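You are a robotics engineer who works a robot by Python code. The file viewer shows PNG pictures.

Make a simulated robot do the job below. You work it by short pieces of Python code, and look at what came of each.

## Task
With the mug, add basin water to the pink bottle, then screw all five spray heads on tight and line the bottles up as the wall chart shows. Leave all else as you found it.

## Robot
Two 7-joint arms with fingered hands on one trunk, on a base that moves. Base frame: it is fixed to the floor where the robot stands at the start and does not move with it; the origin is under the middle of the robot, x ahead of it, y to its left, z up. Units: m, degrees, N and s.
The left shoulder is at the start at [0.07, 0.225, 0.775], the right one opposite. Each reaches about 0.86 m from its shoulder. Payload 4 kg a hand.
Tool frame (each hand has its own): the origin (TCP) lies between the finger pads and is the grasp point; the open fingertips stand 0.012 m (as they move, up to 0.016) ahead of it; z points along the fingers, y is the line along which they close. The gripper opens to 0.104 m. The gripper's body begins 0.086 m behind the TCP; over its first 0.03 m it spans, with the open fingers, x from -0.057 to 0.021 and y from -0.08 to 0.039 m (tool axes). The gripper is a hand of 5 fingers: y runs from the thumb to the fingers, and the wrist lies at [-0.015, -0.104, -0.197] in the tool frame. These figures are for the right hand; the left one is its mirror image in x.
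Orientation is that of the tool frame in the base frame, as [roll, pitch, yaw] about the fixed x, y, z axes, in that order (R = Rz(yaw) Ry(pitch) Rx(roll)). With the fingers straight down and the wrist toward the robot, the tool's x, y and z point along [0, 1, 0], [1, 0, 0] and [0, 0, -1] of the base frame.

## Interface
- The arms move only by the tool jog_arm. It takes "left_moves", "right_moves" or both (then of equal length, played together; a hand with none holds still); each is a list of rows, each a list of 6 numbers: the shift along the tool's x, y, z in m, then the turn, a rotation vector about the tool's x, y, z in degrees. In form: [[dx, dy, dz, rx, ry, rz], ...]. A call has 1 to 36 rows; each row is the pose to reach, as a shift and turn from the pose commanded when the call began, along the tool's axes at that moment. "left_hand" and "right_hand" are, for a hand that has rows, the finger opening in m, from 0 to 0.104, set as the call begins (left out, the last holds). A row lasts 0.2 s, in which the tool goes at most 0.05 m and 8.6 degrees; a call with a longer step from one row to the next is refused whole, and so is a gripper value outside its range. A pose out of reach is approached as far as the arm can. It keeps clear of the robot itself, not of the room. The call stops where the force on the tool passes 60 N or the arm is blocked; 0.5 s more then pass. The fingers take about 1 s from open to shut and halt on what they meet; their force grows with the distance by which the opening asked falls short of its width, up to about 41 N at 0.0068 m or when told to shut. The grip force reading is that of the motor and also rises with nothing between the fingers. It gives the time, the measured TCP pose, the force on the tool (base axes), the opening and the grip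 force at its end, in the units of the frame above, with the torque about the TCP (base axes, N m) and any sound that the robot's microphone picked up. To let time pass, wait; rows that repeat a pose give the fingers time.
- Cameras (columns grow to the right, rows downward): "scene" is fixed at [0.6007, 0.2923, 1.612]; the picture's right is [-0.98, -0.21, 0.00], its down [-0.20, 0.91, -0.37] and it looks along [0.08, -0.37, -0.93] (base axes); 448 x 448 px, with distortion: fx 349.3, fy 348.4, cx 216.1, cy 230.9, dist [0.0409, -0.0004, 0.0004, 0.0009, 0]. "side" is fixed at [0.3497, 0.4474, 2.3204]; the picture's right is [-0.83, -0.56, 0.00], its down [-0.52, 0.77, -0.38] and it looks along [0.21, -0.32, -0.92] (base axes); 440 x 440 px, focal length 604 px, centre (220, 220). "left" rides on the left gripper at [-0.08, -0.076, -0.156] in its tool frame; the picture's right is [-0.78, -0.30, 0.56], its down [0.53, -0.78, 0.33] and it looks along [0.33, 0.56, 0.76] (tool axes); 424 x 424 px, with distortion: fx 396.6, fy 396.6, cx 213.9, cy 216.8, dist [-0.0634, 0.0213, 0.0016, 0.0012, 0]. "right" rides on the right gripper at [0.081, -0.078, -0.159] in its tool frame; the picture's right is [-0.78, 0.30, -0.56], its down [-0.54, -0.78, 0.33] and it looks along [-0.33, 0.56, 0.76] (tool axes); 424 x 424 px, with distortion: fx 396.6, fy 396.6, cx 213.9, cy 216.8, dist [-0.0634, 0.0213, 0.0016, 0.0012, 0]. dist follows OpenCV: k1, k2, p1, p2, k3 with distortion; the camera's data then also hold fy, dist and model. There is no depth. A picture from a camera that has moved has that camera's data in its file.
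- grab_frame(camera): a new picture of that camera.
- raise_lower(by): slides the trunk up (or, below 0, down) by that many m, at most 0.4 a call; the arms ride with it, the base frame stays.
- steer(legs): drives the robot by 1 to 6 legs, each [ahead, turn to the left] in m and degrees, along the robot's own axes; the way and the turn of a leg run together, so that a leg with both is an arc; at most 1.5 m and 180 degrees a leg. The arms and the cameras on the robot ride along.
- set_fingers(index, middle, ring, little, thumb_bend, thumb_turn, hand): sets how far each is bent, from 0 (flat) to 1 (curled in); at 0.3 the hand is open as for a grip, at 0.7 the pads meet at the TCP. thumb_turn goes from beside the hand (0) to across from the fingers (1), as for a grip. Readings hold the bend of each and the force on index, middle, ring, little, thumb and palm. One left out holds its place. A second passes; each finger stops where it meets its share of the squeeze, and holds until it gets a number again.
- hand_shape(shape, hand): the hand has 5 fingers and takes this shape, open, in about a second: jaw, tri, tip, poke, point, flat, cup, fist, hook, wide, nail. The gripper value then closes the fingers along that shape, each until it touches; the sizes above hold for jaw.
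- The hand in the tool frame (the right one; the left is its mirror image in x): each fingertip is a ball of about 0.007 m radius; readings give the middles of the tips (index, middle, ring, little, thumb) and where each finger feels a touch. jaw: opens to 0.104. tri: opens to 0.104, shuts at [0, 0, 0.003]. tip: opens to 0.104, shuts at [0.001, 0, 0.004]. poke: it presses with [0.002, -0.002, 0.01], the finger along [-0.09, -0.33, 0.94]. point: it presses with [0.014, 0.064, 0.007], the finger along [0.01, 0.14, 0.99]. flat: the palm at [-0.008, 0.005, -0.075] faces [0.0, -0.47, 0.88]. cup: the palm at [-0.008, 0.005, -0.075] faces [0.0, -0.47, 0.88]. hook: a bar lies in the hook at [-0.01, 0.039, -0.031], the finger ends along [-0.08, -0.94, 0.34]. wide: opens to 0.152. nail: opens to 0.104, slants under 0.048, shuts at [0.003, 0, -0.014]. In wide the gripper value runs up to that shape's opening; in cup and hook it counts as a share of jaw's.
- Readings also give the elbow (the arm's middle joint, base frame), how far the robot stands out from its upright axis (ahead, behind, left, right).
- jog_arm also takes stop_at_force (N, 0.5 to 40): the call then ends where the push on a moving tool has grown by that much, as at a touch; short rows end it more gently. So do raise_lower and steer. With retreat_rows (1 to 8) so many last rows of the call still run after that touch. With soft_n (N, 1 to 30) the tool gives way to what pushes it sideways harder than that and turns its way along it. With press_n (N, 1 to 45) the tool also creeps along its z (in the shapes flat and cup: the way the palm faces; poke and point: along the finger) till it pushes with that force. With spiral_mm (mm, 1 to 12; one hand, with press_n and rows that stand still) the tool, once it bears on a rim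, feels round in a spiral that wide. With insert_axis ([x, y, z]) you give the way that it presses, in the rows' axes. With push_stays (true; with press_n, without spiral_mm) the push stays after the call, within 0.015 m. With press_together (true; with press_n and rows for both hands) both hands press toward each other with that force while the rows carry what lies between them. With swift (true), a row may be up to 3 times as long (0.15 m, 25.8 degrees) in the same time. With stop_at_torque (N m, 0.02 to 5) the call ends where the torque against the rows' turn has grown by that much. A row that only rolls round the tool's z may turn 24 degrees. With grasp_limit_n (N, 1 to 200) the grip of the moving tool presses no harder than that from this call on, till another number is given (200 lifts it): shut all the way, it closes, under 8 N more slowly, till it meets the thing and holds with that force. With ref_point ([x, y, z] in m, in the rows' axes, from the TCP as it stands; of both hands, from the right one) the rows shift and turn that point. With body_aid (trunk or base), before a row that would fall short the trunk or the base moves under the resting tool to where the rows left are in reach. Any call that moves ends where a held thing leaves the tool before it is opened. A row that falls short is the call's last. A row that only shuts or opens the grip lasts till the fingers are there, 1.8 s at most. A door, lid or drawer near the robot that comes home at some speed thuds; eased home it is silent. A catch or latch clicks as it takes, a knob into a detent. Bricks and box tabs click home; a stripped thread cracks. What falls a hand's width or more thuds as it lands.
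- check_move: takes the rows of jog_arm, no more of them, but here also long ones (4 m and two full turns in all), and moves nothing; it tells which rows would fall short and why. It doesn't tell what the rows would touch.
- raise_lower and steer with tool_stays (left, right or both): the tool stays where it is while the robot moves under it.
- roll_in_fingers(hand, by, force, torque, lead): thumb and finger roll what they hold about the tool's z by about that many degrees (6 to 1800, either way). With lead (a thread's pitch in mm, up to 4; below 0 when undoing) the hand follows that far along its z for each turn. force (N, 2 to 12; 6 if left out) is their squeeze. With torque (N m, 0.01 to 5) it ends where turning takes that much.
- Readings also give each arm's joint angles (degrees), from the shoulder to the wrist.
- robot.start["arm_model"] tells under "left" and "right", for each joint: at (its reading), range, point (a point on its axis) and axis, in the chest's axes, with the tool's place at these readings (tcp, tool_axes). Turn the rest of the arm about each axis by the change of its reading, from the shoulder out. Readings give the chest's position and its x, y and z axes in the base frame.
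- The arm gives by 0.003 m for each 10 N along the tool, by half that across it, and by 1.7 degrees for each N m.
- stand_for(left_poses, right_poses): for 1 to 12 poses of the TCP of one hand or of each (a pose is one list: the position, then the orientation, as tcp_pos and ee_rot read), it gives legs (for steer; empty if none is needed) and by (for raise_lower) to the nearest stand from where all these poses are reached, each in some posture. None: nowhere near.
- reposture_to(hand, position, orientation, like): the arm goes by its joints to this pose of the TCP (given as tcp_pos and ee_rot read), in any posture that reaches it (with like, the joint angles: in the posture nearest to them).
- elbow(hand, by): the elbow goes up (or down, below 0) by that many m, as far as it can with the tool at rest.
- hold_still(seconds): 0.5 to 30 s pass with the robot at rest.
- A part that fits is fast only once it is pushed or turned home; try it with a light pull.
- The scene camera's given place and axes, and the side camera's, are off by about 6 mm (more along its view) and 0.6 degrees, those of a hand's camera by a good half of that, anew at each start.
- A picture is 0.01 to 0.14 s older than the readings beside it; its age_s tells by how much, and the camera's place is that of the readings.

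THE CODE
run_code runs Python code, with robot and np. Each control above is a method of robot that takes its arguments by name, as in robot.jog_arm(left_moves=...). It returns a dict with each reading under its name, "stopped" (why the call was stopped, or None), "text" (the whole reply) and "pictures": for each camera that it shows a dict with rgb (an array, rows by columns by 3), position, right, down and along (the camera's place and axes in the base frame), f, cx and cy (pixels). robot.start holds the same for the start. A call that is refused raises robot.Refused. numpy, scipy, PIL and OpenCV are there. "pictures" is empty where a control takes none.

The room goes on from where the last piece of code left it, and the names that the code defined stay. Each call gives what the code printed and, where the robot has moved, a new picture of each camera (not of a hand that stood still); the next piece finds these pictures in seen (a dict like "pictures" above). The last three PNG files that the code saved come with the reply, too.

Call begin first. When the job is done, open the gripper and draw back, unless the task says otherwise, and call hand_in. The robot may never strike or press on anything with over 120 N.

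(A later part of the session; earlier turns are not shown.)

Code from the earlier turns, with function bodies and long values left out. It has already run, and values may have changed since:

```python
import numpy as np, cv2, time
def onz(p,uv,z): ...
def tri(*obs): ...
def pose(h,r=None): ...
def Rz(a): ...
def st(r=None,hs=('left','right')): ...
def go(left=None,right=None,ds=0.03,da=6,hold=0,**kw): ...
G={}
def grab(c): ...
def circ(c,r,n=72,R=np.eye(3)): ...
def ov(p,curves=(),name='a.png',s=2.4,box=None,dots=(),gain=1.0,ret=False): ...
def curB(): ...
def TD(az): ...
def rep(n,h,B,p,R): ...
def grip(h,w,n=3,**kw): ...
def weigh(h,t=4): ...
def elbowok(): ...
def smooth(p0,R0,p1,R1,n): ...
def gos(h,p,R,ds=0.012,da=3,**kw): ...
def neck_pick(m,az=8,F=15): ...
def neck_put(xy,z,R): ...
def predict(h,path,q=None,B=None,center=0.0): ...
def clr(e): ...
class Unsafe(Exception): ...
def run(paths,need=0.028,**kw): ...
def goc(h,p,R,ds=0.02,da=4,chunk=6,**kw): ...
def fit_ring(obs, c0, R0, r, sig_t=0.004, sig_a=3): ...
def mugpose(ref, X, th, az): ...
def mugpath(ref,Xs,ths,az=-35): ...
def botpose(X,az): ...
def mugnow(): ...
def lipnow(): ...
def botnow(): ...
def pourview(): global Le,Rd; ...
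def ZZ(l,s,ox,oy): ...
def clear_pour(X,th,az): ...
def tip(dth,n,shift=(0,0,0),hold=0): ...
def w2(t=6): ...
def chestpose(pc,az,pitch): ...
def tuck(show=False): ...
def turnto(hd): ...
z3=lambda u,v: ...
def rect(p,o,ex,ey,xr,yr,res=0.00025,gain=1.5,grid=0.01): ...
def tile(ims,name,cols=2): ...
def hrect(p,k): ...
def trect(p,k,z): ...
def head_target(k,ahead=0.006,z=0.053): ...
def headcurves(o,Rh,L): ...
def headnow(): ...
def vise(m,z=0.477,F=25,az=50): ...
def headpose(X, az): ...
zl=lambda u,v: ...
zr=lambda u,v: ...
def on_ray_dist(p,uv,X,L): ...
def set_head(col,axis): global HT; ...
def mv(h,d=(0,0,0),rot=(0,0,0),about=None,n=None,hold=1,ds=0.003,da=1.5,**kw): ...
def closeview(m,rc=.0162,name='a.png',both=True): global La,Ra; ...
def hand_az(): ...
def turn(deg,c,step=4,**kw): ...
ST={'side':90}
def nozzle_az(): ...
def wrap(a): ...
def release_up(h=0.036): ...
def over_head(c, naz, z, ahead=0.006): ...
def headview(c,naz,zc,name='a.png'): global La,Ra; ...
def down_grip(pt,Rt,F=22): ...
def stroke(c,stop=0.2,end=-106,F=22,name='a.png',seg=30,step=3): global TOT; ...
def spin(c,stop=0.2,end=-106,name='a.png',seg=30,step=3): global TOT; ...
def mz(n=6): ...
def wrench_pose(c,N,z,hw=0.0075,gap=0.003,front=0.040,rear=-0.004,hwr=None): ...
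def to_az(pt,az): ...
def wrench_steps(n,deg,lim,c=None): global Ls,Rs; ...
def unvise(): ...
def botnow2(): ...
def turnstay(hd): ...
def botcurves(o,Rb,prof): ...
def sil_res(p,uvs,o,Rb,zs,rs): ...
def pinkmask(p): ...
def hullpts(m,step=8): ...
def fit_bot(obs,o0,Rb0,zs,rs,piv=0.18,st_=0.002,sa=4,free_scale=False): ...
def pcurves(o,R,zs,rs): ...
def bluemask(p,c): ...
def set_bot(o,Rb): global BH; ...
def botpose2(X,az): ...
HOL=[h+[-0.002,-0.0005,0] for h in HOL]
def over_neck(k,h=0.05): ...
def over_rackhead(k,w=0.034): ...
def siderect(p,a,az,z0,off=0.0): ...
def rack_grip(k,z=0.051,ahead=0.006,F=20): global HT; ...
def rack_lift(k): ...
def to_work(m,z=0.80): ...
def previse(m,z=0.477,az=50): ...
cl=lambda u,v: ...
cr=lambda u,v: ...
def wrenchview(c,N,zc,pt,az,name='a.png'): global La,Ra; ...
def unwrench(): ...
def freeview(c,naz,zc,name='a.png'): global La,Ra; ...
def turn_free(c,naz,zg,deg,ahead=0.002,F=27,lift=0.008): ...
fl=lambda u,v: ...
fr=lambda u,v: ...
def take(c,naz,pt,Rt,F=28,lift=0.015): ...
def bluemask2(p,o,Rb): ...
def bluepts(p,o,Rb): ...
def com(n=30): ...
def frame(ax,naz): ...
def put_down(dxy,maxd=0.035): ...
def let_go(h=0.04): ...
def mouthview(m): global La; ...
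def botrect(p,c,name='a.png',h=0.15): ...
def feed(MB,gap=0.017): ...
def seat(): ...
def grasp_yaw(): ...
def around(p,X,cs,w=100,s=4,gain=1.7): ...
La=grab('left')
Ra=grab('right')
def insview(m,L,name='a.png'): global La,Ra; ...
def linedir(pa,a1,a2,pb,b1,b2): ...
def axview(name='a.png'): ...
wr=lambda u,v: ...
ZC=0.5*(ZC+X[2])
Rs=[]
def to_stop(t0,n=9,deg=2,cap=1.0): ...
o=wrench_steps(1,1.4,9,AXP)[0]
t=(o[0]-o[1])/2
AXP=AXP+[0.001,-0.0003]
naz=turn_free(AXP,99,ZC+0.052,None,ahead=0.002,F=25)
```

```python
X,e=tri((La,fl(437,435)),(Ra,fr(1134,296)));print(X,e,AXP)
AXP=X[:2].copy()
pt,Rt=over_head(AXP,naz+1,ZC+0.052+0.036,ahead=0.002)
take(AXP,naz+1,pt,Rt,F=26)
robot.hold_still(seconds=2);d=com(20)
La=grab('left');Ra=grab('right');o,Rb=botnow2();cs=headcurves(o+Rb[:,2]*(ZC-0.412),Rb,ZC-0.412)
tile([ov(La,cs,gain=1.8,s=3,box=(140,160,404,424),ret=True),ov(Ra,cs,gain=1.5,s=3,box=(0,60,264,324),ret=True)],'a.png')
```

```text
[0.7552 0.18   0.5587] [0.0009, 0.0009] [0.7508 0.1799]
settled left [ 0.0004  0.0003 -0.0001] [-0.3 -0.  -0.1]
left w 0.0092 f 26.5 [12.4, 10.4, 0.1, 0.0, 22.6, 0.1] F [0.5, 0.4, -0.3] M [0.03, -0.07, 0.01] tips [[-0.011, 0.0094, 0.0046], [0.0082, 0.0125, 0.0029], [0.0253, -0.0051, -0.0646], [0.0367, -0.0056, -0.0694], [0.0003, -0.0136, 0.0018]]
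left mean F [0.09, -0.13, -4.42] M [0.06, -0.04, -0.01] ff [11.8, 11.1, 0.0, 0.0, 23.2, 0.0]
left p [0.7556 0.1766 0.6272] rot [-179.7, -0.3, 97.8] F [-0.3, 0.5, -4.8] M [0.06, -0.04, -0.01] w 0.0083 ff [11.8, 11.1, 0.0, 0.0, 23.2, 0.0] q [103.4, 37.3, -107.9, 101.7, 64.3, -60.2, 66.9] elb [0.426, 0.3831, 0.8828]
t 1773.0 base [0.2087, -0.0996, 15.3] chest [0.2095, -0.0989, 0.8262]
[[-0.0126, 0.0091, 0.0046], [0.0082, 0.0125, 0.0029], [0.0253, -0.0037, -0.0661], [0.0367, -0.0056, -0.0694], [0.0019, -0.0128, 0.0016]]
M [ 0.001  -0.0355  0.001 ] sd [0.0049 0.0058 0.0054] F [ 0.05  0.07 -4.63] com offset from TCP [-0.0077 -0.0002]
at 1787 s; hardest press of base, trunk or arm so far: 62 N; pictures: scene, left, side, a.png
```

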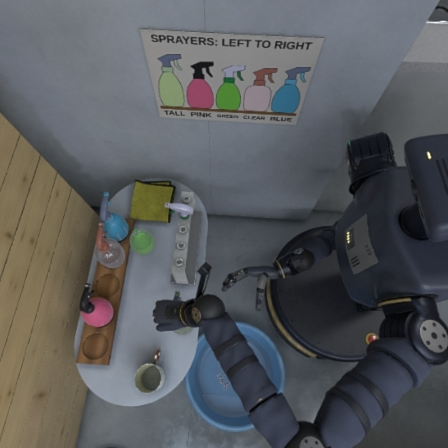

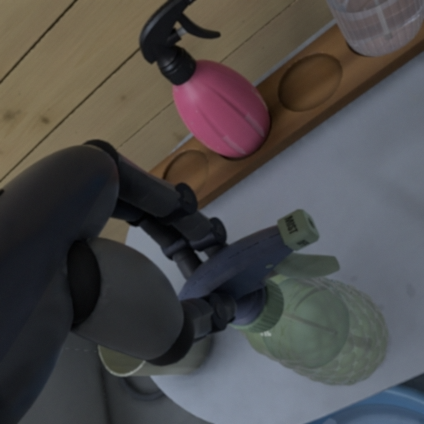

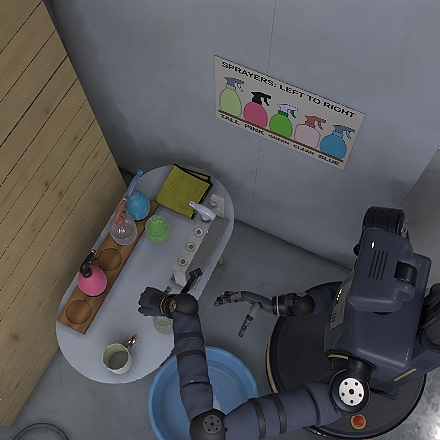

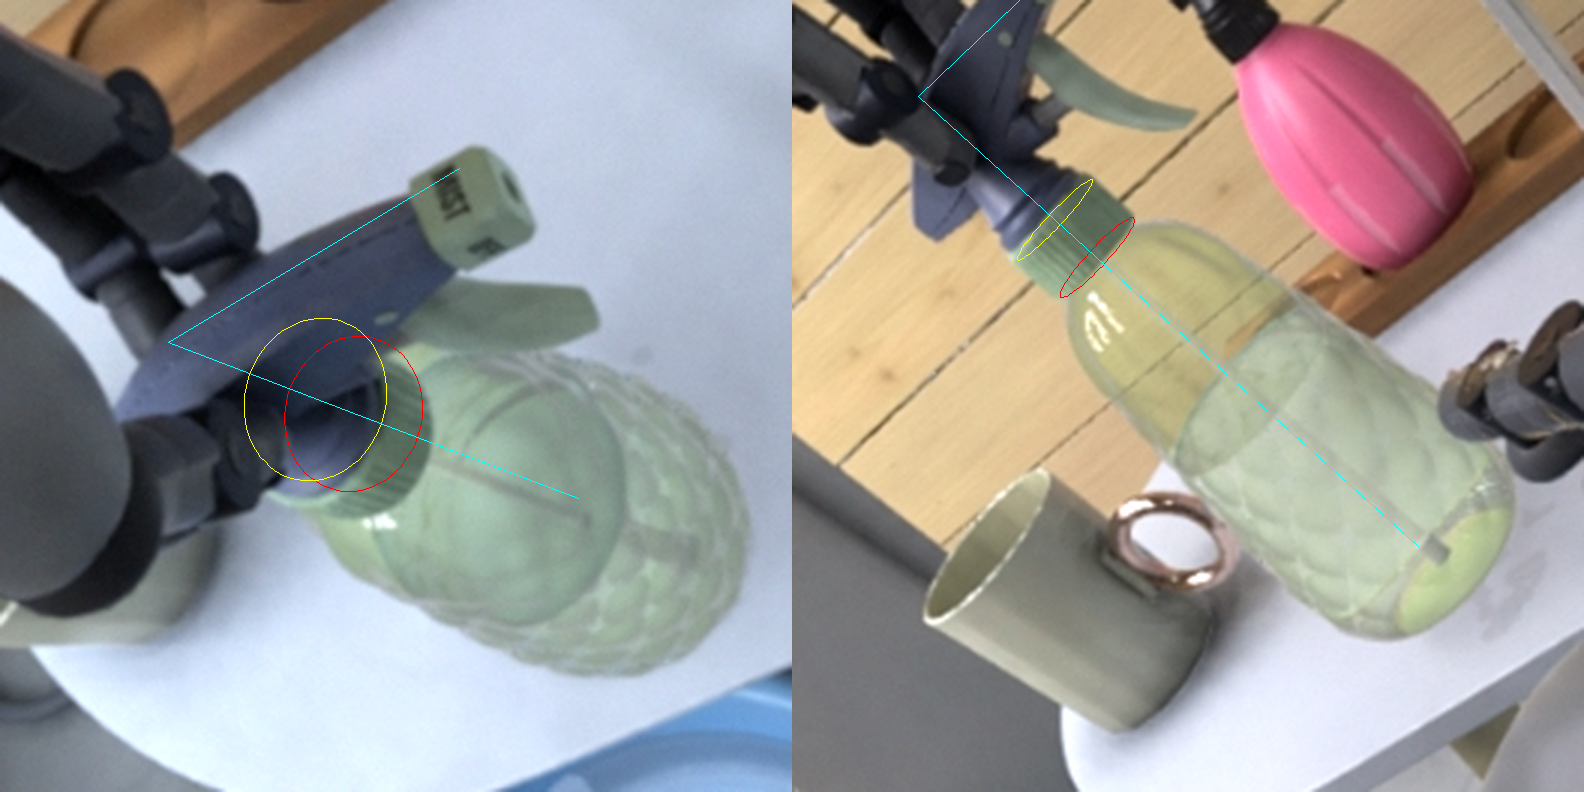

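```python
Xc,e=tri((La,fl(363,437)),(Ra,fr(1096,258)));p=pose('left')[0];print(Xc-p,e)
foot=Xc-[0,0,ZC-0.412];foot[:2]=Xc[:2]+(p[:2]+d+[0,0.001]-Xc[:2])*1.35;ax=(Xc-foot)/np.linalg.norm(Xc-foot);print(ax,foot-p)
set_bot(foot,frame(ax,-82))
gos('left',*botpose2([0.76,0.18,0.45],8),ds=0.012)
turnstay(-12)
gos('left',*botpose2([0.89,0.235,0.45],8),ds=0.012)
gos('left',*botpose2([0.92,0.302,0.45],8),ds=0.012)
r=gos('left',*botpose2(np.r_[HOL[0][:2]+[0,0.003],0.445],8),ds=0.008,stop_at_force=2.5);st(hs=['left'])
robot.hold_still(seconds=2)
d=com(20);print('com',pose('left')[0][:2]+d,'hollow',HOL[0],'model',botnow2()[0])
La=grab('left');o,Rb=botnow2();Sa=grab('side');cs=headcurves(o+Rb[:,2]*(ZC-0.412),Rb,ZC-0.412)+[circ(h,0.039) for h in HOL]+[circ(o+[0,0,.015],0.041)]
tile([ov(La,cs,gain=1.7,s=3,box=(160,120,424,424),ret=True),ov(Sa,cs,gain=1.4,s=8,box=(30,240,129,354),ret=True)],'a.png')
```

```text
[-0.0071 -0.0007 -0.051 ] [0.0009, 0.0009]
[ 0.0053 -0.0132  0.9999] [-0.0079  0.0013 -0.1982]
base [0.2089, -0.1022, -12.1] clr 0.119 0.13
left p [1.0071 0.3101 0.6429] rot [-179.4, 0.5, 98.0] F [-0.3, 0.2, -5.1] M [0.02, -0.01, 0.02] w 0.0094 ff [14.5, 8.3, 0.0, 0.0, 22.5, 0.0] q [97.3, 51.2, -103.9, 40.9, 92.7, -52.1, 11.6] elb [0.5906, 0.3002, 0.849]
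t 1804.7 base [0.2089, -0.1022, -12.1] chest [0.2095, -0.0991, 0.8244]
M [ 0.012  -0.0345 -0.0045] sd [0.0059 0.0064 0.0055] F [-0.02 -0.02 -4.54] com offset from TCP [-0.0076 -0.0026]
com [0.9995 0.3076] hollow [0.9999 0.3057 0.4281] model [0.9989 0.309  0.4449]
at 1817 s; hardest press of base, trunk or arm so far: 62 N; pictures: scene, right, left, side, a.png
```

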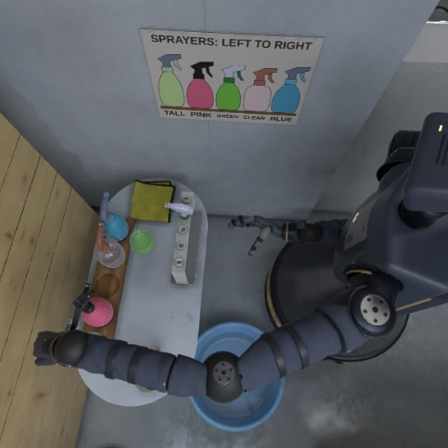

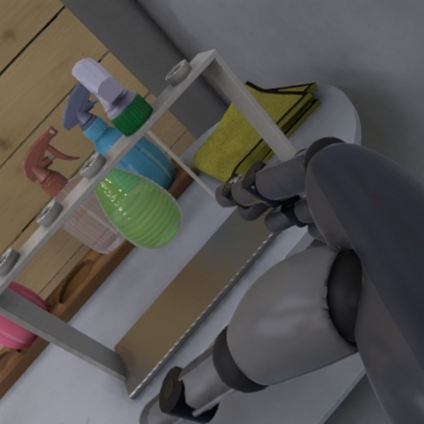

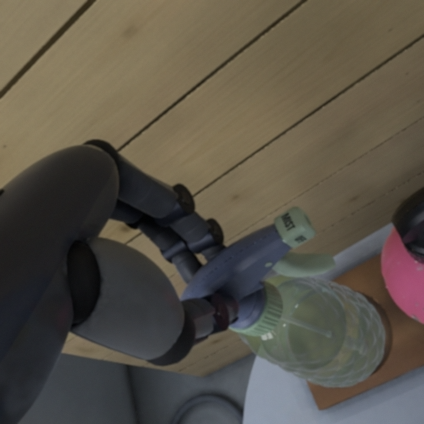

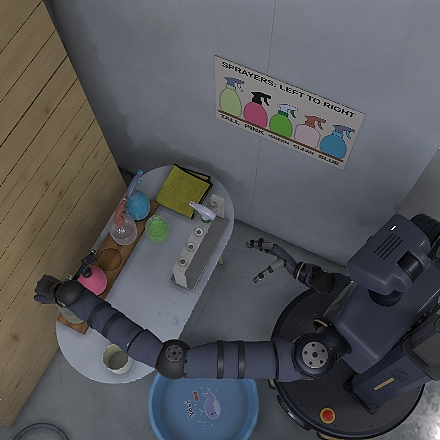

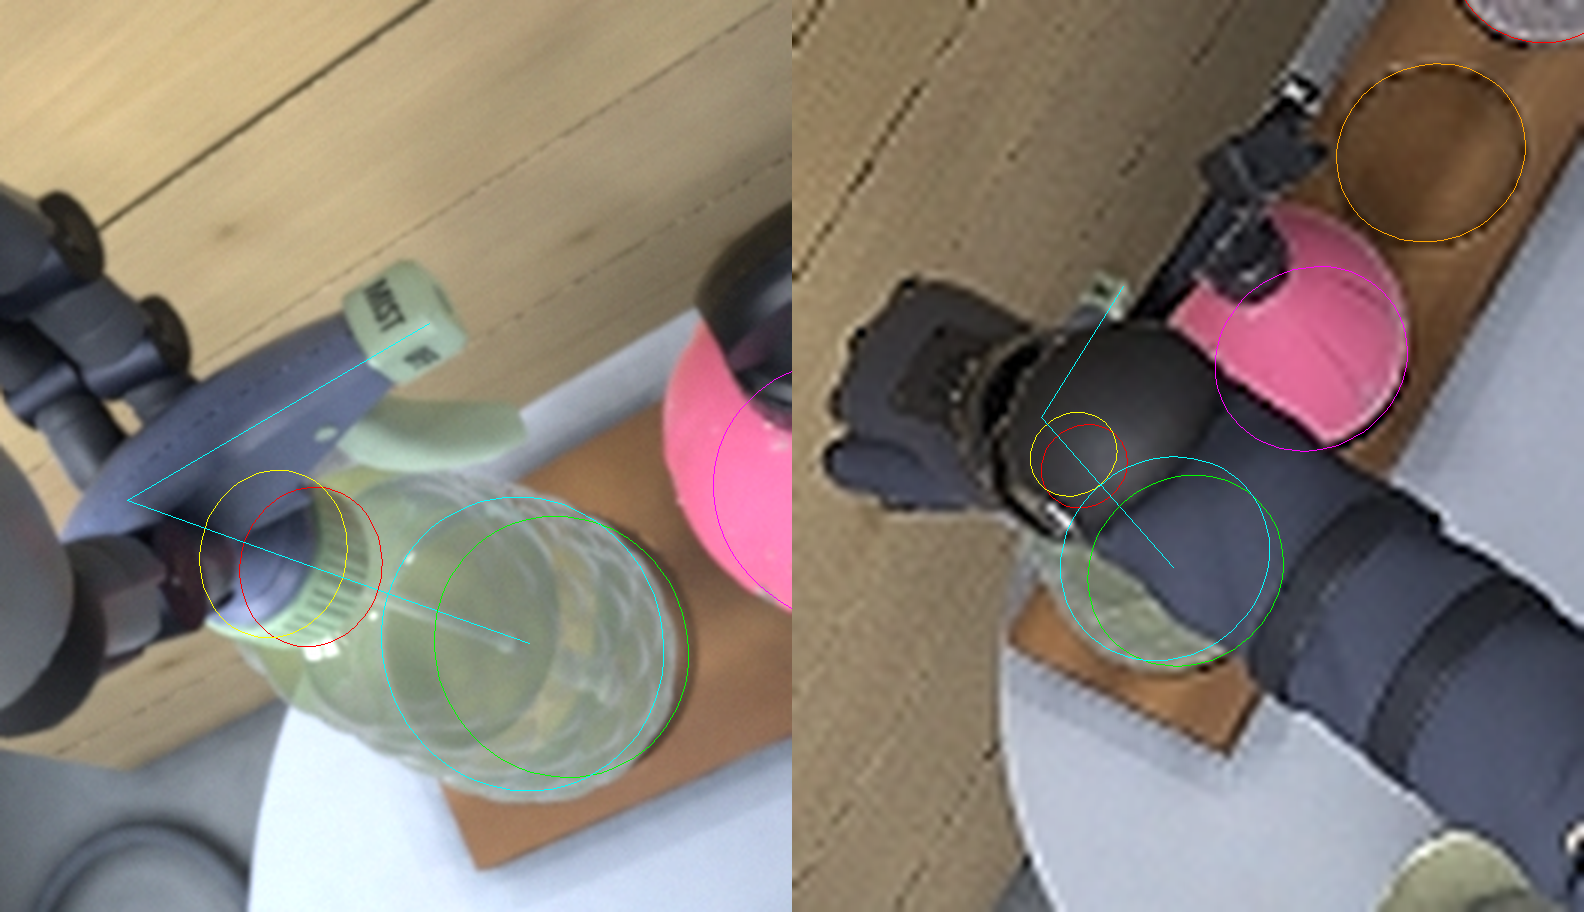

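```python
put_down([0.0015,-0.003])
La=grab('left');ov(La,[circ(h,0.039) for h in HOL],'a.png',gain=1.7,s=3,box=(160,160,424,424));st(hs=['left'])
```

```text
STOPPED: stopped in row 16 (left hand): the force on the tool changed by as much as was asked; the commanded pose now lies on the row's line, as far along as the tool got
left mean F [-0.35, -0.27, -3.46] M [0.05, -0.04, 0.03] ff [14.5, 9.8, 0.1, 0.1, 24.4, 0.1]
[1.0087 0.3072 0.6235] foot [1.0005 0.306  0.4253]
left mean F [-0.3, -0.17, -2.24] M [0.02, -0.08, -0.04] ff [14.9, 8.6, 0.1, 0.1, 23.5, 0.0]
[1.0086 0.3072 0.6232]
left mean F [-0.03, -0.6, -1.61] M [0.03, -0.06, 0.01] ff [15.0, 8.6, 0.0, 0.0, 23.7, 0.0]
[1.0089 0.3074 0.6232]
left mean F [-0.23, -0.25, 0.22] M [0.02, -0.05, -0.02] ff [15.1, 8.5, 0.0, 0.0, 23.9, 0.0]
[1.0087 0.3071 0.623 ]
left p [1.0087 0.3071 0.623 ] rot [-179.6, 0.4, 98.0] F [-0.7, -0.6, -0.7] M [0.02, -0.05, -0.02] w 0.0095 ff [15.1, 8.5, 0.0, 0.0, 23.9, 0.0] q [94.7, 50.8, -103.1, 40.5, 92.4, -50.1, 12.0] elb [0.5938, 0.2937, 0.8379]
t 1827.6 base [0.2089, -0.1022, -12.1] chest [0.2098, -0.0995, 0.8261]
at 1828 s; hardest press of base, trunk or arm so far: 62 N; pictures: scene, left, side, a.png
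```

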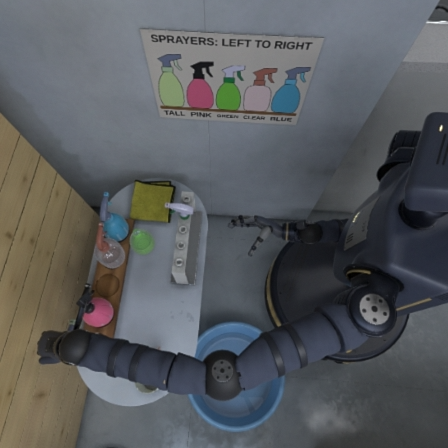

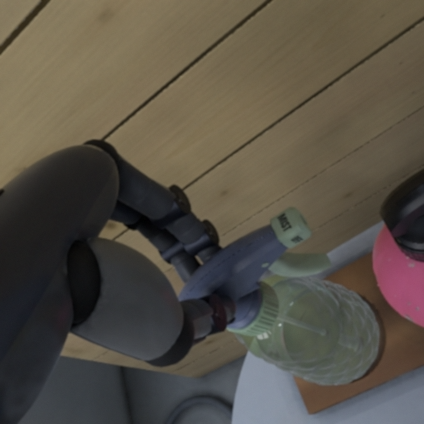

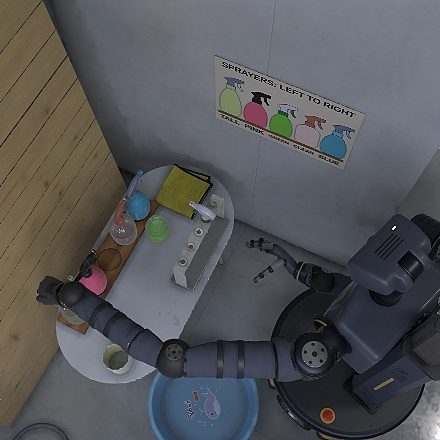

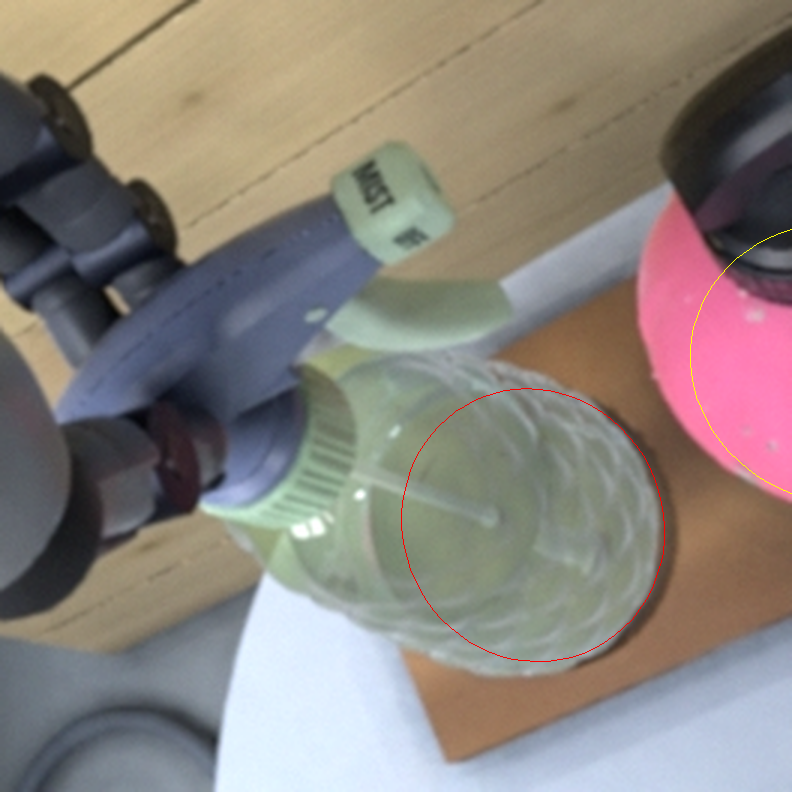

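```python
let_go();La=grab('left')
gos('left',[0.98,0.32,0.72],TD(8),ds=0.02)
gos('left',[0.90,0.34,0.68],TD(-5),ds=0.02);Lb=grab('left')
gos('left',[0.90,0.27,0.70],TD(50),ds=0.02);Lc=grab('left')
o=np.r_[HOL[0][:2],0.4215];cs=headcurves(o+[0,0,ZC-0.412],Rz(-82),ZC-0.412)+[circ(h,0.039) for h in HOL]
tile([around(p,o+[0,0,0.10],cs) for p in (La,Lb,Lc)],'a.png')
```

```text
left w 0.0239 f 0.1 [0.0, 0.0, 0.0, 0.0, 0.7, 0.0] F [-0.7, 0.4, -0.3] M [0.01, 0.04, -0.02] tips [[-0.0091, 0.0187, 0.0042], [0.0086, 0.019, 0.004], [0.0254, -0.0066, -0.0564], [0.0372, -0.0078, -0.0624], [-0.0004, -0.0198, 0.0033]]
left w 0.0379 f 0.0 [0.0, 0.0, 0.1, 0.0, 0.0, 0.1] F [-0.8, 0.1, -0.2] M [0.03, 0.01, 0.0] tips [[-0.0091, 0.026, 0.0029], [0.0093, 0.0253, 0.0038], [0.0254, -0.0066, -0.0564], [0.0372, -0.0078, -0.0624], [-0.0001, -0.0281, 0.0028]]
(215, 228, 415, 428)
(195, 109, 395, 309)
(231, 109, 431, 309)
at 1843 s; hardest press of base, trunk or arm so far: 62 N; pictures: scene, left, side, a.png
```

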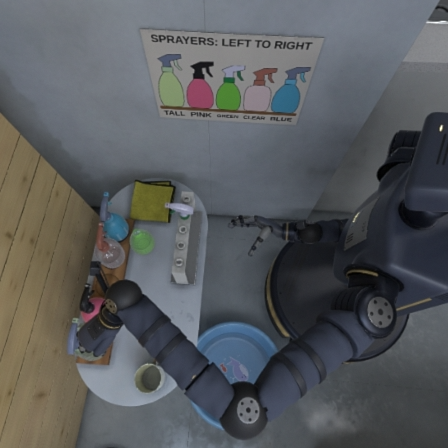

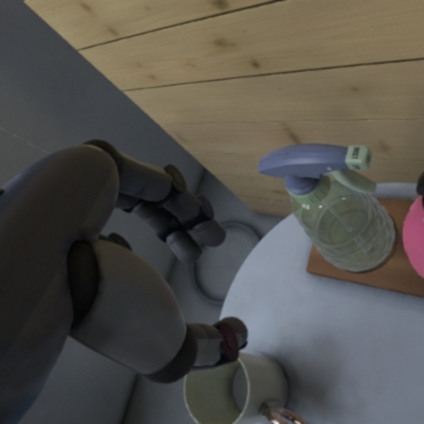

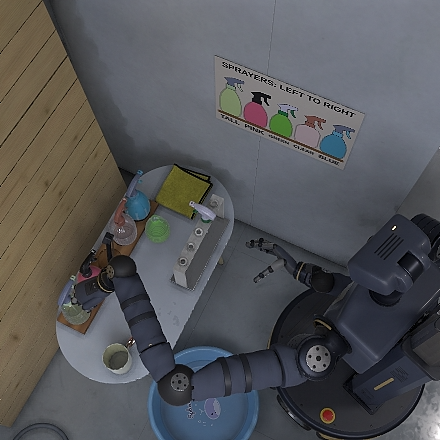

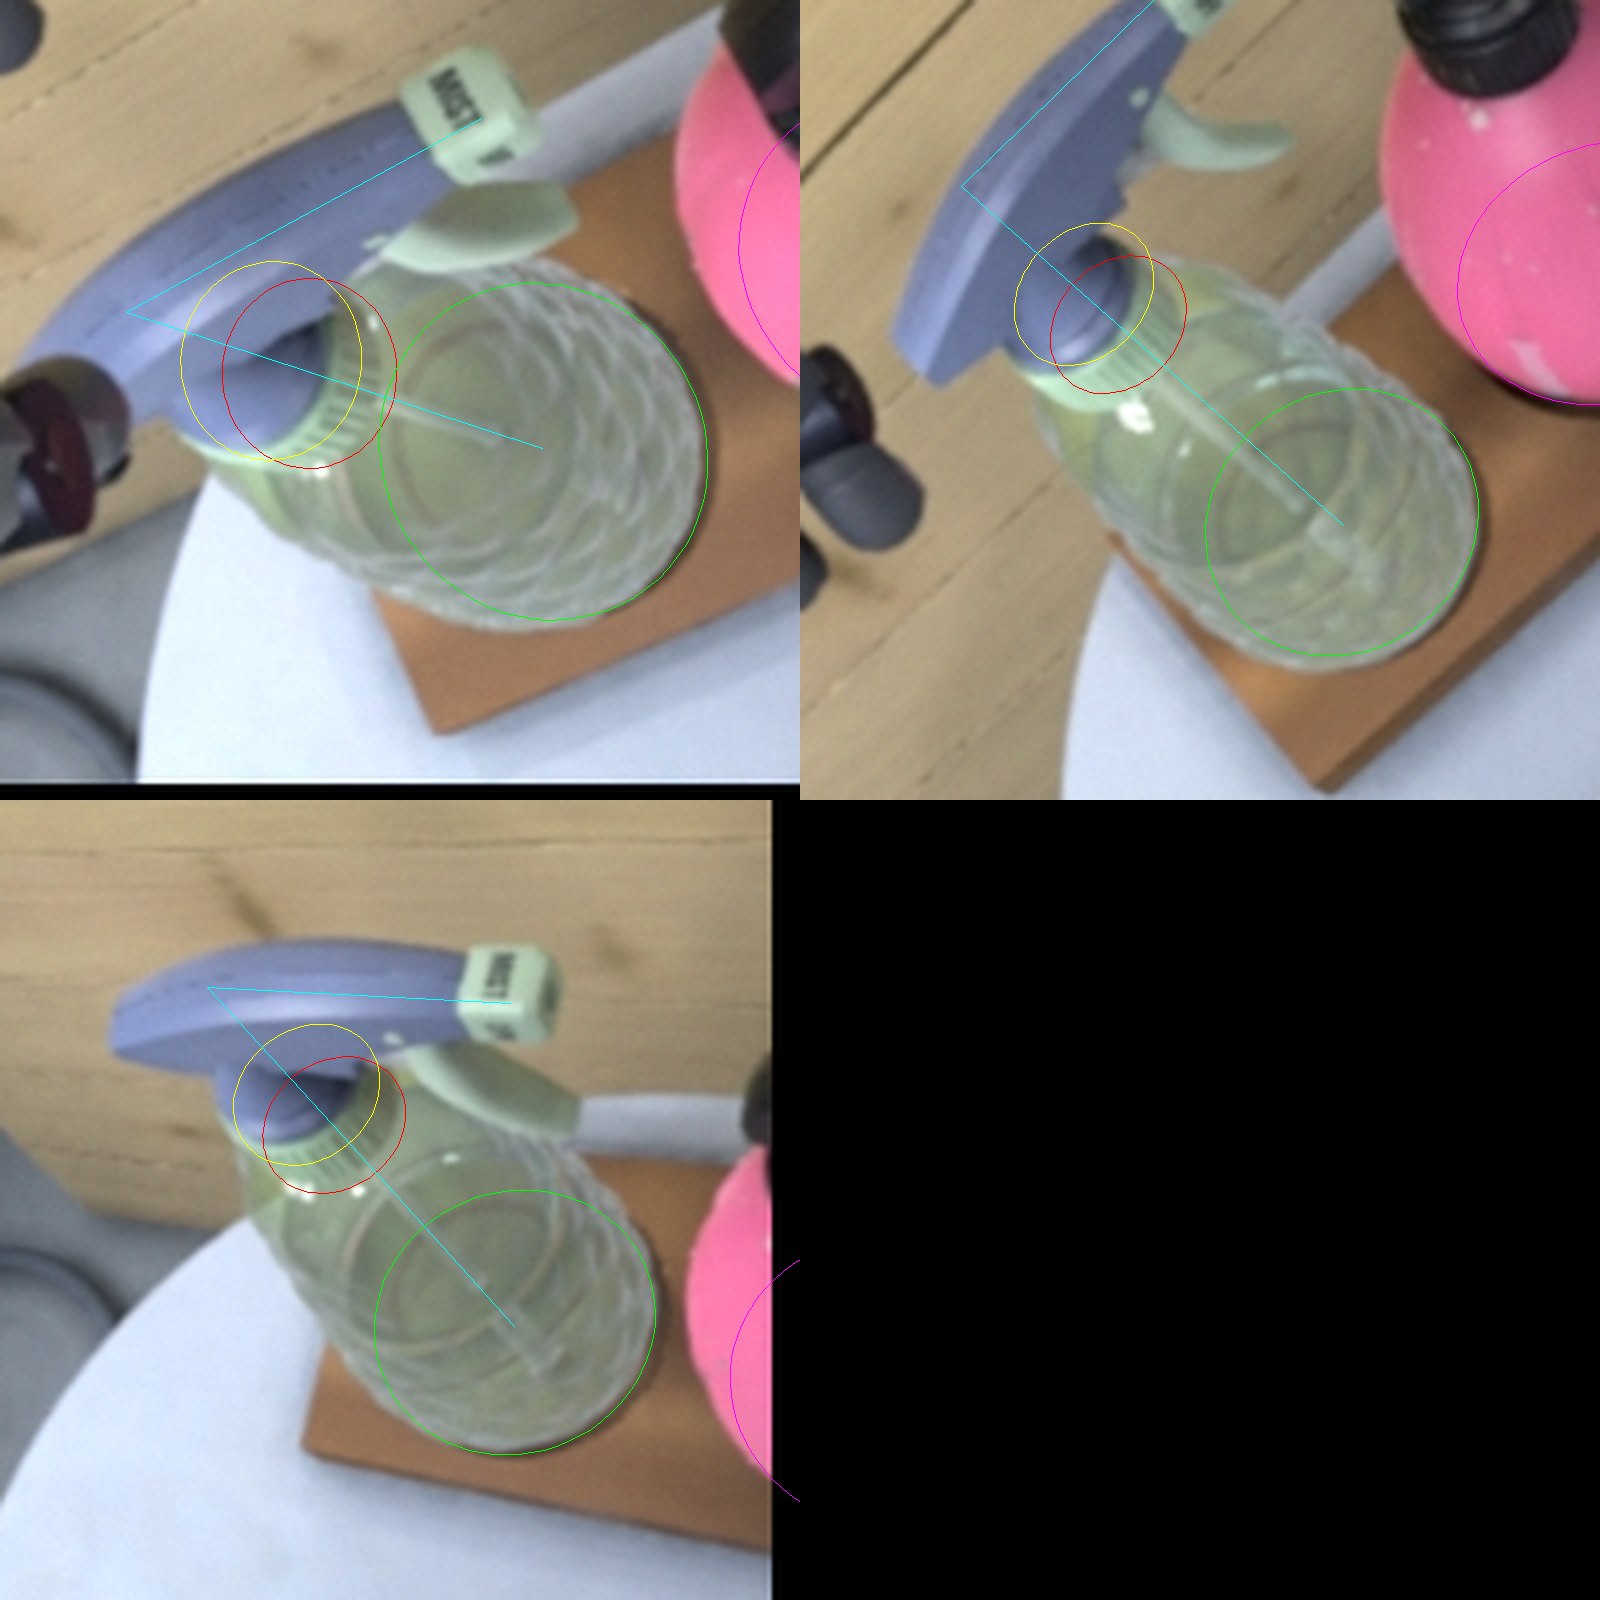

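```python
X,e=tri((La,ZZ([(298,375)],4,215,228)[0]),(Lb,ZZ([(311,338)],4,195,109)[0]),(Lc,ZZ([(326,320)],4,231,109)[0]));print('collar',X,e,'foot z',X[2]-(ZC-0.412))
gos('left',[0.90,0.10,0.70],TD(8),ds=0.02);turnstay(-18)
gos('left',[0.94,-0.045,0.69],TD(8),ds=0.02)
Lb,La=over_neck('green')
```

```text
collar [1.0012 0.3092 0.5647] [0.0003, 0.0004, 0.0007] foot z 0.41747910653131565
base [0.2104, -0.1028, -17.9] clr 0.172 0.224
left w 0.0492 f 0.1 [0.0, 0.0, 0.1, 0.0, 0.1, 0.0] F [-0.2, 0.5, 0.9] M [-0.02, -0.02, -0.03] tips [[-0.009, 0.0319, 0.0038], [0.0082, 0.0321, 0.0044], [0.0254, -0.0066, -0.0564], [0.0372, -0.0078, -0.0624], [-0.0006, -0.0332, 0.003]]
(np.int64(246), np.int64(263), np.int64(346), np.int64(363))
(np.int64(206), np.int64(247), np.int64(306), np.int64(347))
left p [ 0.9529 -0.0564  0.5946] rot [-179.8, -0.1, 98.1] F [0.2, 0.1, -0.5] M [-0.02, -0.03, 0.02] w 0.0492 ff [0.0, 0.1, 0.0, 0.0, 0.1, 0.0] q [96.1, 37.8, -105.5, 77.3, 61.2, -66.5, 75.2] elb [0.6608, 0.1869, 0.8469]
t 1856.7 base [0.2104, -0.1028, -17.9] chest [0.2074, -0.1007, 0.8232]
at 1857 s; hardest press of base, trunk or arm so far: 62 N; pictures: scene, right, left, side, a.png
```

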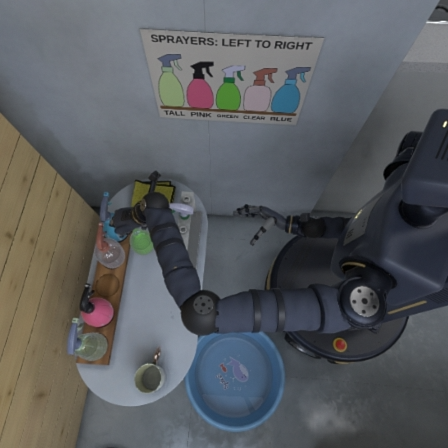

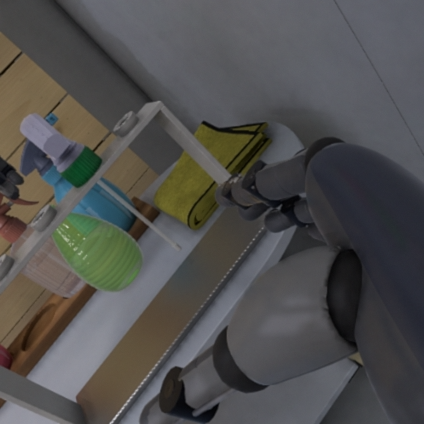

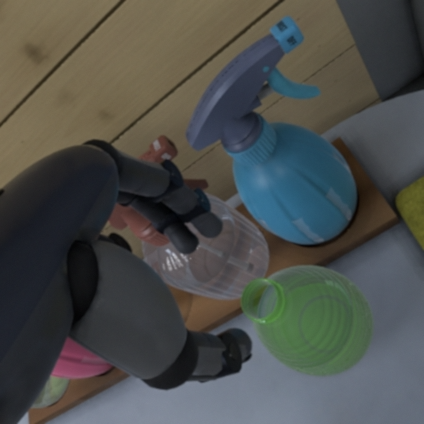

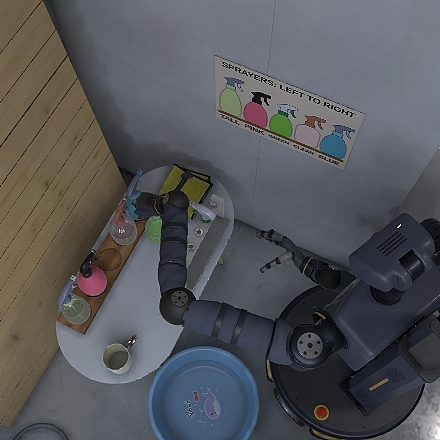

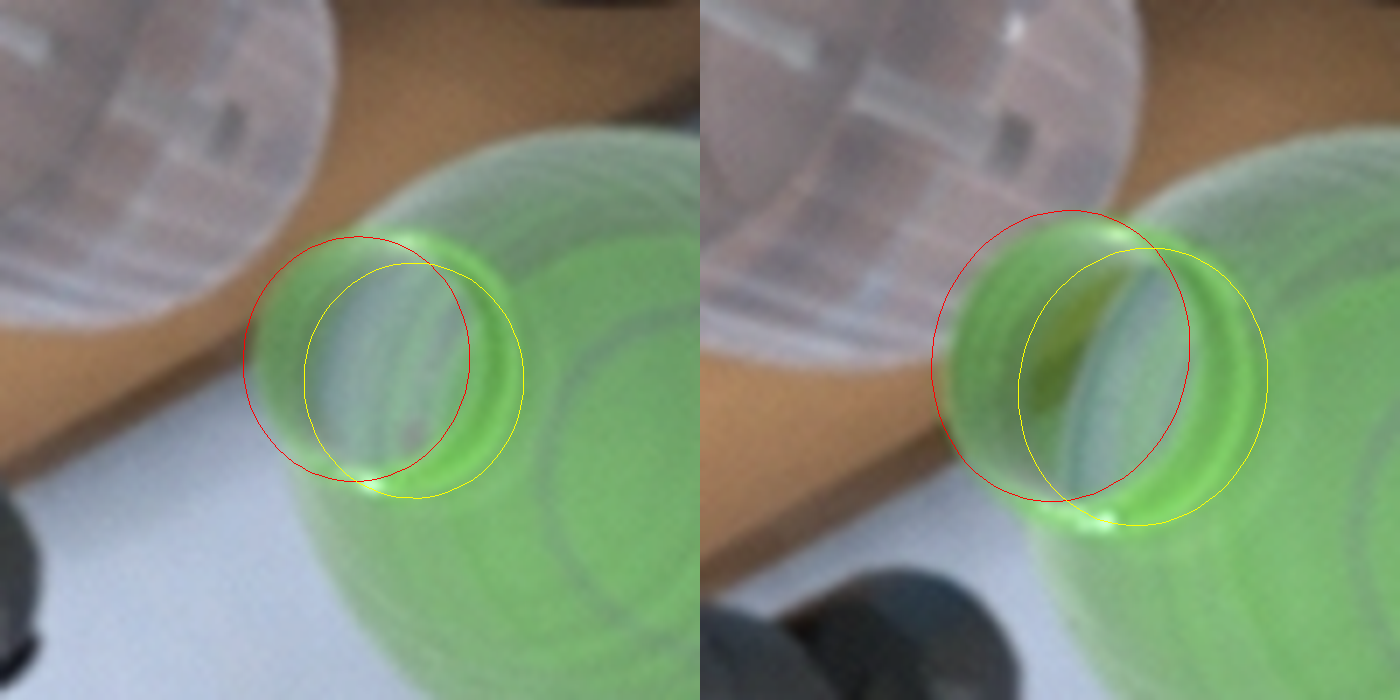

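```python
p,R=neck_pick(G['green']+[-0.001,-0.0003,0],F=20)
r=mv('left',[0,0,0.012],ds=0.002,hold=1,stop_at_force=8);weigh('left',1.5);st(hs=['left'])
```

```text
settled left [-0.0001 -0.0004 -0.0012] [ 0.1  0.2 -0.3]
left w 0.0193 f 14.1 [5.8, 7.2, 0.0, 0.1, 11.1, 0.0] F [1.0, -0.4, 0.8] M [0.04, -0.04, -0.01] tips [[-0.0085, 0.0149, 0.0027], [0.0077, 0.0141, 0.0023], [0.0246, -0.0073, -0.0615], [0.0365, -0.0085, -0.0672], [0.0001, -0.018, 0.0026]]
left mean F [-0.03, -0.25, -3.12] M [0.03, 0.0, -0.01] ff [9.7, 9.6, 0.0, 0.1, 18.3, 0.0]
left p [ 0.9515 -0.0562  0.5546] rot [-179.8, -0.1, 97.7] F [0.2, 0.2, -3.1] M [0.03, 0.0, -0.01] w 0.0166 ff [9.7, 9.6, 0.0, 0.1, 18.3, 0.0] q [91.7, 37.4, -106.4, 76.6, 57.6, -62.9, 77.8] elb [0.6635, 0.185, 0.8294]
t 1866.3 base [0.2104, -0.1028, -17.9] chest [0.21, -0.0992, 0.8268]
at 1866 s; hardest press of base, trunk or arm so far: 62 N; pictures: scene, left, side
```

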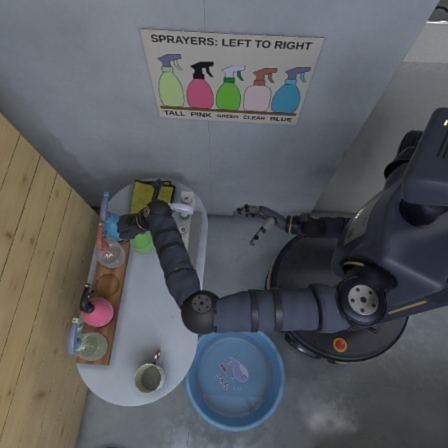

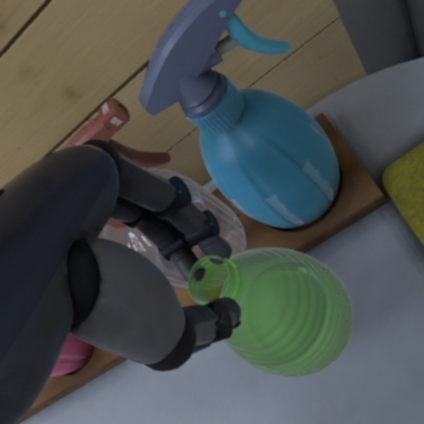

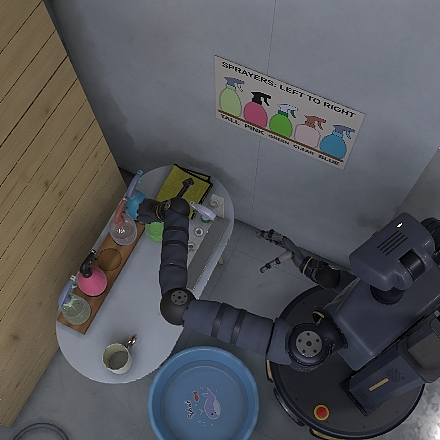

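```python
R=TD(8);z=pose('left')[0][2]+0.003
gos('left',[0.922,0.01,z],R,ds=0.008)
gos('left',[0.885,0.16,z],R,ds=0.008)
turnstay(-10)
gos('left',[0.757,0.183,z],R,ds=0.008)
r=go(left=([0.757,0.183,G['green'][2]-0.010],R),ds=0.0015,stop_at_force=2.5)
f=weigh('left',0.6)
for i in range(4):
    if f>-1.0: break
    r=mv('left',[0,0,-0.0008],n=2,hold=2);f=weigh('left',0.6)
st(hs=['left']);grip('left',0.032);grip('left',0.05,n=2);r=mv('left',[0,0,0.05],ds=0.008)
m=np.array([0.754,0.183,0.547]);b=mouthview(m)
```

```text
base [0.2111, -0.1007, -10.4] clr 0.166 0.204
STOPPED: stopped in row 13 (left hand): the force on the tool changed by as much as was asked; the commanded pose now lies on the row's line, as far along as the tool got
left mean F [0.14, -0.24, -1.78] M [0.0, -0.01, -0.01] ff [9.4, 10.4, 0.0, 0.1, 17.8, 0.1]
left mean F [0.05, -0.41, -1.97] M [0.01, 0.0, 0.04] ff [9.5, 10.4, 0.0, 0.0, 17.8, 0.0]
left mean F [0.14, -0.37, -0.23] M [-0.02, 0.02, 0.0] ff [8.1, 10.8, 0.0, 0.0, 17.3, 0.0]
left p [0.7561 0.1835 0.5436] rot [179.8, 0.0, 98.0] F [-0.1, -0.4, -0.3] M [-0.02, 0.02, 0.0] w 0.016 ff [8.1, 10.8, 0.0, 0.0, 17.3, 0.0] q [91.6, 79.0, -108.3, 120.8, 44.3, -61.2, 75.3] elb [0.4542, 0.4102, 0.8186]
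t 1890.0 base [0.2111, -0.1007, -10.4] chest [0.2087, -0.1, 0.8248]
left w 0.0325 f 0.1 [0.0, 0.0, 0.0, 0.0, 0.0, 0.0] F [-0.5, -0.2, 0.7] M [-0.04, -0.02, 0.02] tips [[-0.0096, 0.0218, 0.0042], [0.0079, 0.0222, 0.0041], [0.0247, -0.0075, -0.0558], [0.037, -0.0083, -0.0621], [-0.0009, -0.0239, 0.0029]]
left w 0.0497 f 0.1 [0.0, 0.0, 0.1, 0.1, 0.1, 0.1] F [0.2, -0.9, -0.4] M [0.04, -0.02, -0.02] tips [[-0.0086, 0.0317, 0.0041], [0.0081, 0.0316, 0.0043], [0.0247, -0.0075, -0.0558], [0.0359, -0.0073, -0.0623], [0.0001, -0.0333, 0.0026]]
(np.int64(207), np.int64(249), np.int64(307), np.int64(349))
at 1895 s; hardest press of base, trunk or arm so far: 62 N; pictures: scene, right, left, side, a.png
```

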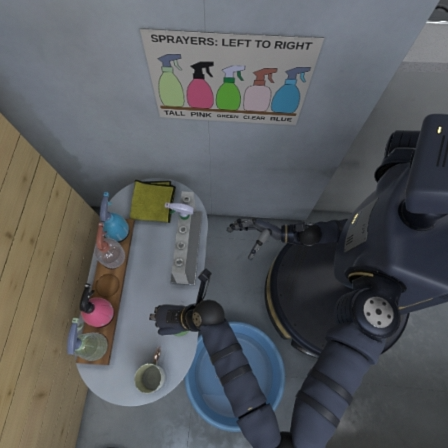

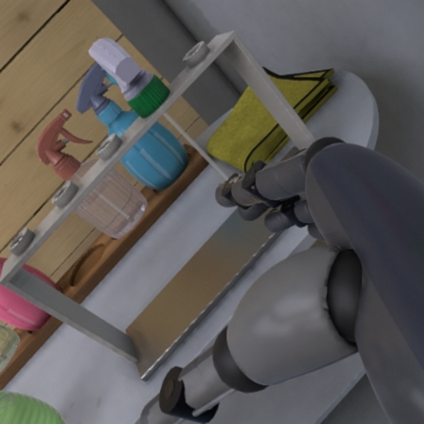

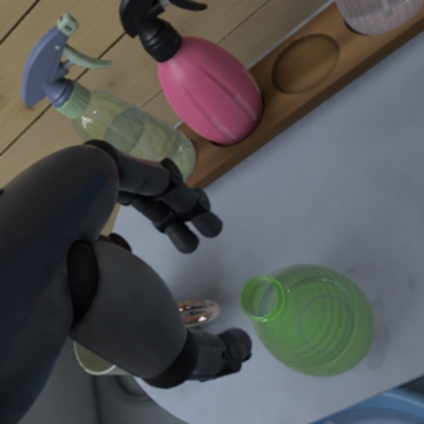

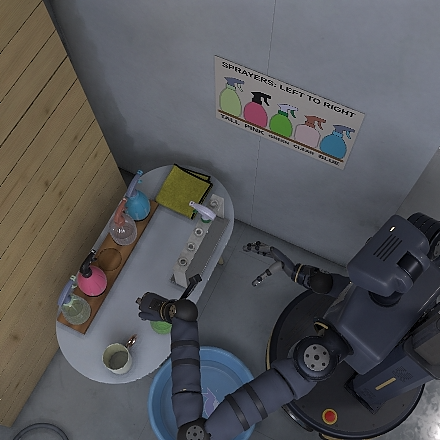

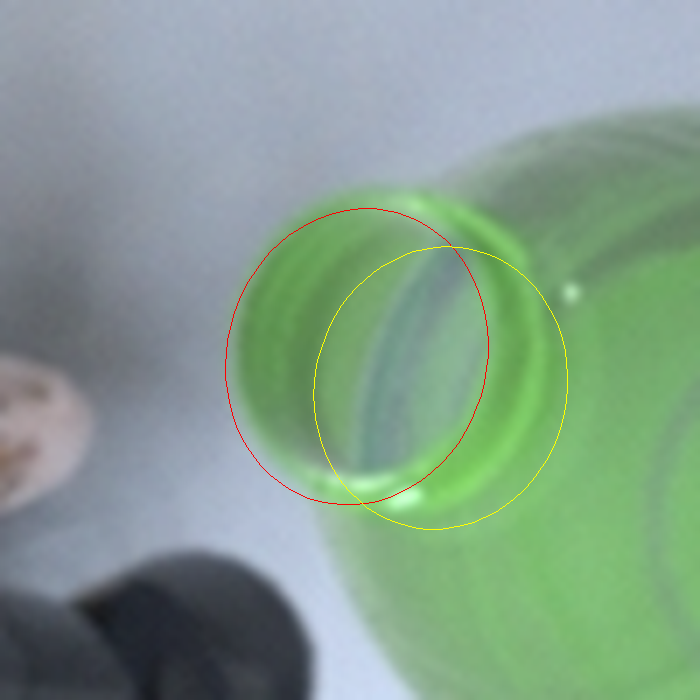

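```python
MB=onz(La,ZZ([(366,341)],7,b[0],b[1])[0],0.547);print(MB)
Lb,La=over_rackhead('green',w=0.04)
```

```text
[0.7547 0.1816 0.547 ]
left w 0.0393 f 0.1 [0.0, 0.1, 0.0, 0.1, 0.1, 0.0] F [0.0, -0.5, -0.2] M [0.01, -0.02, 0.01] tips [[-0.0094, 0.0253, 0.004], [0.0083, 0.0271, 0.0041], [0.0247, -0.0075, -0.0558], [0.0359, -0.0073, -0.0623], [-0.0003, -0.0256, 0.0032]]
settled left [ 0.0008 -0.0002  0.0005] [-0.1 -0.1 -0.3]
settled left [-0.0012 -0.0012  0.0011] [ 0.2  0.2 -0.2]
left p [ 0.8144 -0.1414  0.6581] rot [-179.8, 0.2, 7.6] F [-1.2, 0.6, 0.0] M [-0.01, 0.02, 0.01] w 0.0376 ff [0.1, 0.0, 0.0, 0.0, 0.1, 0.0] q [91.9, 31.9, -87.6, 78.8, 108.1, -60.8, -29.2] elb [0.6314, 0.2119, 0.831]
t 1908.1 base [0.2111, -0.1007, -10.4] chest [0.2094, -0.099, 0.8247]
at 1908 s; hardest press of base, trunk or arm so far: 62 N; pictures: scene, left, side, a.png
```

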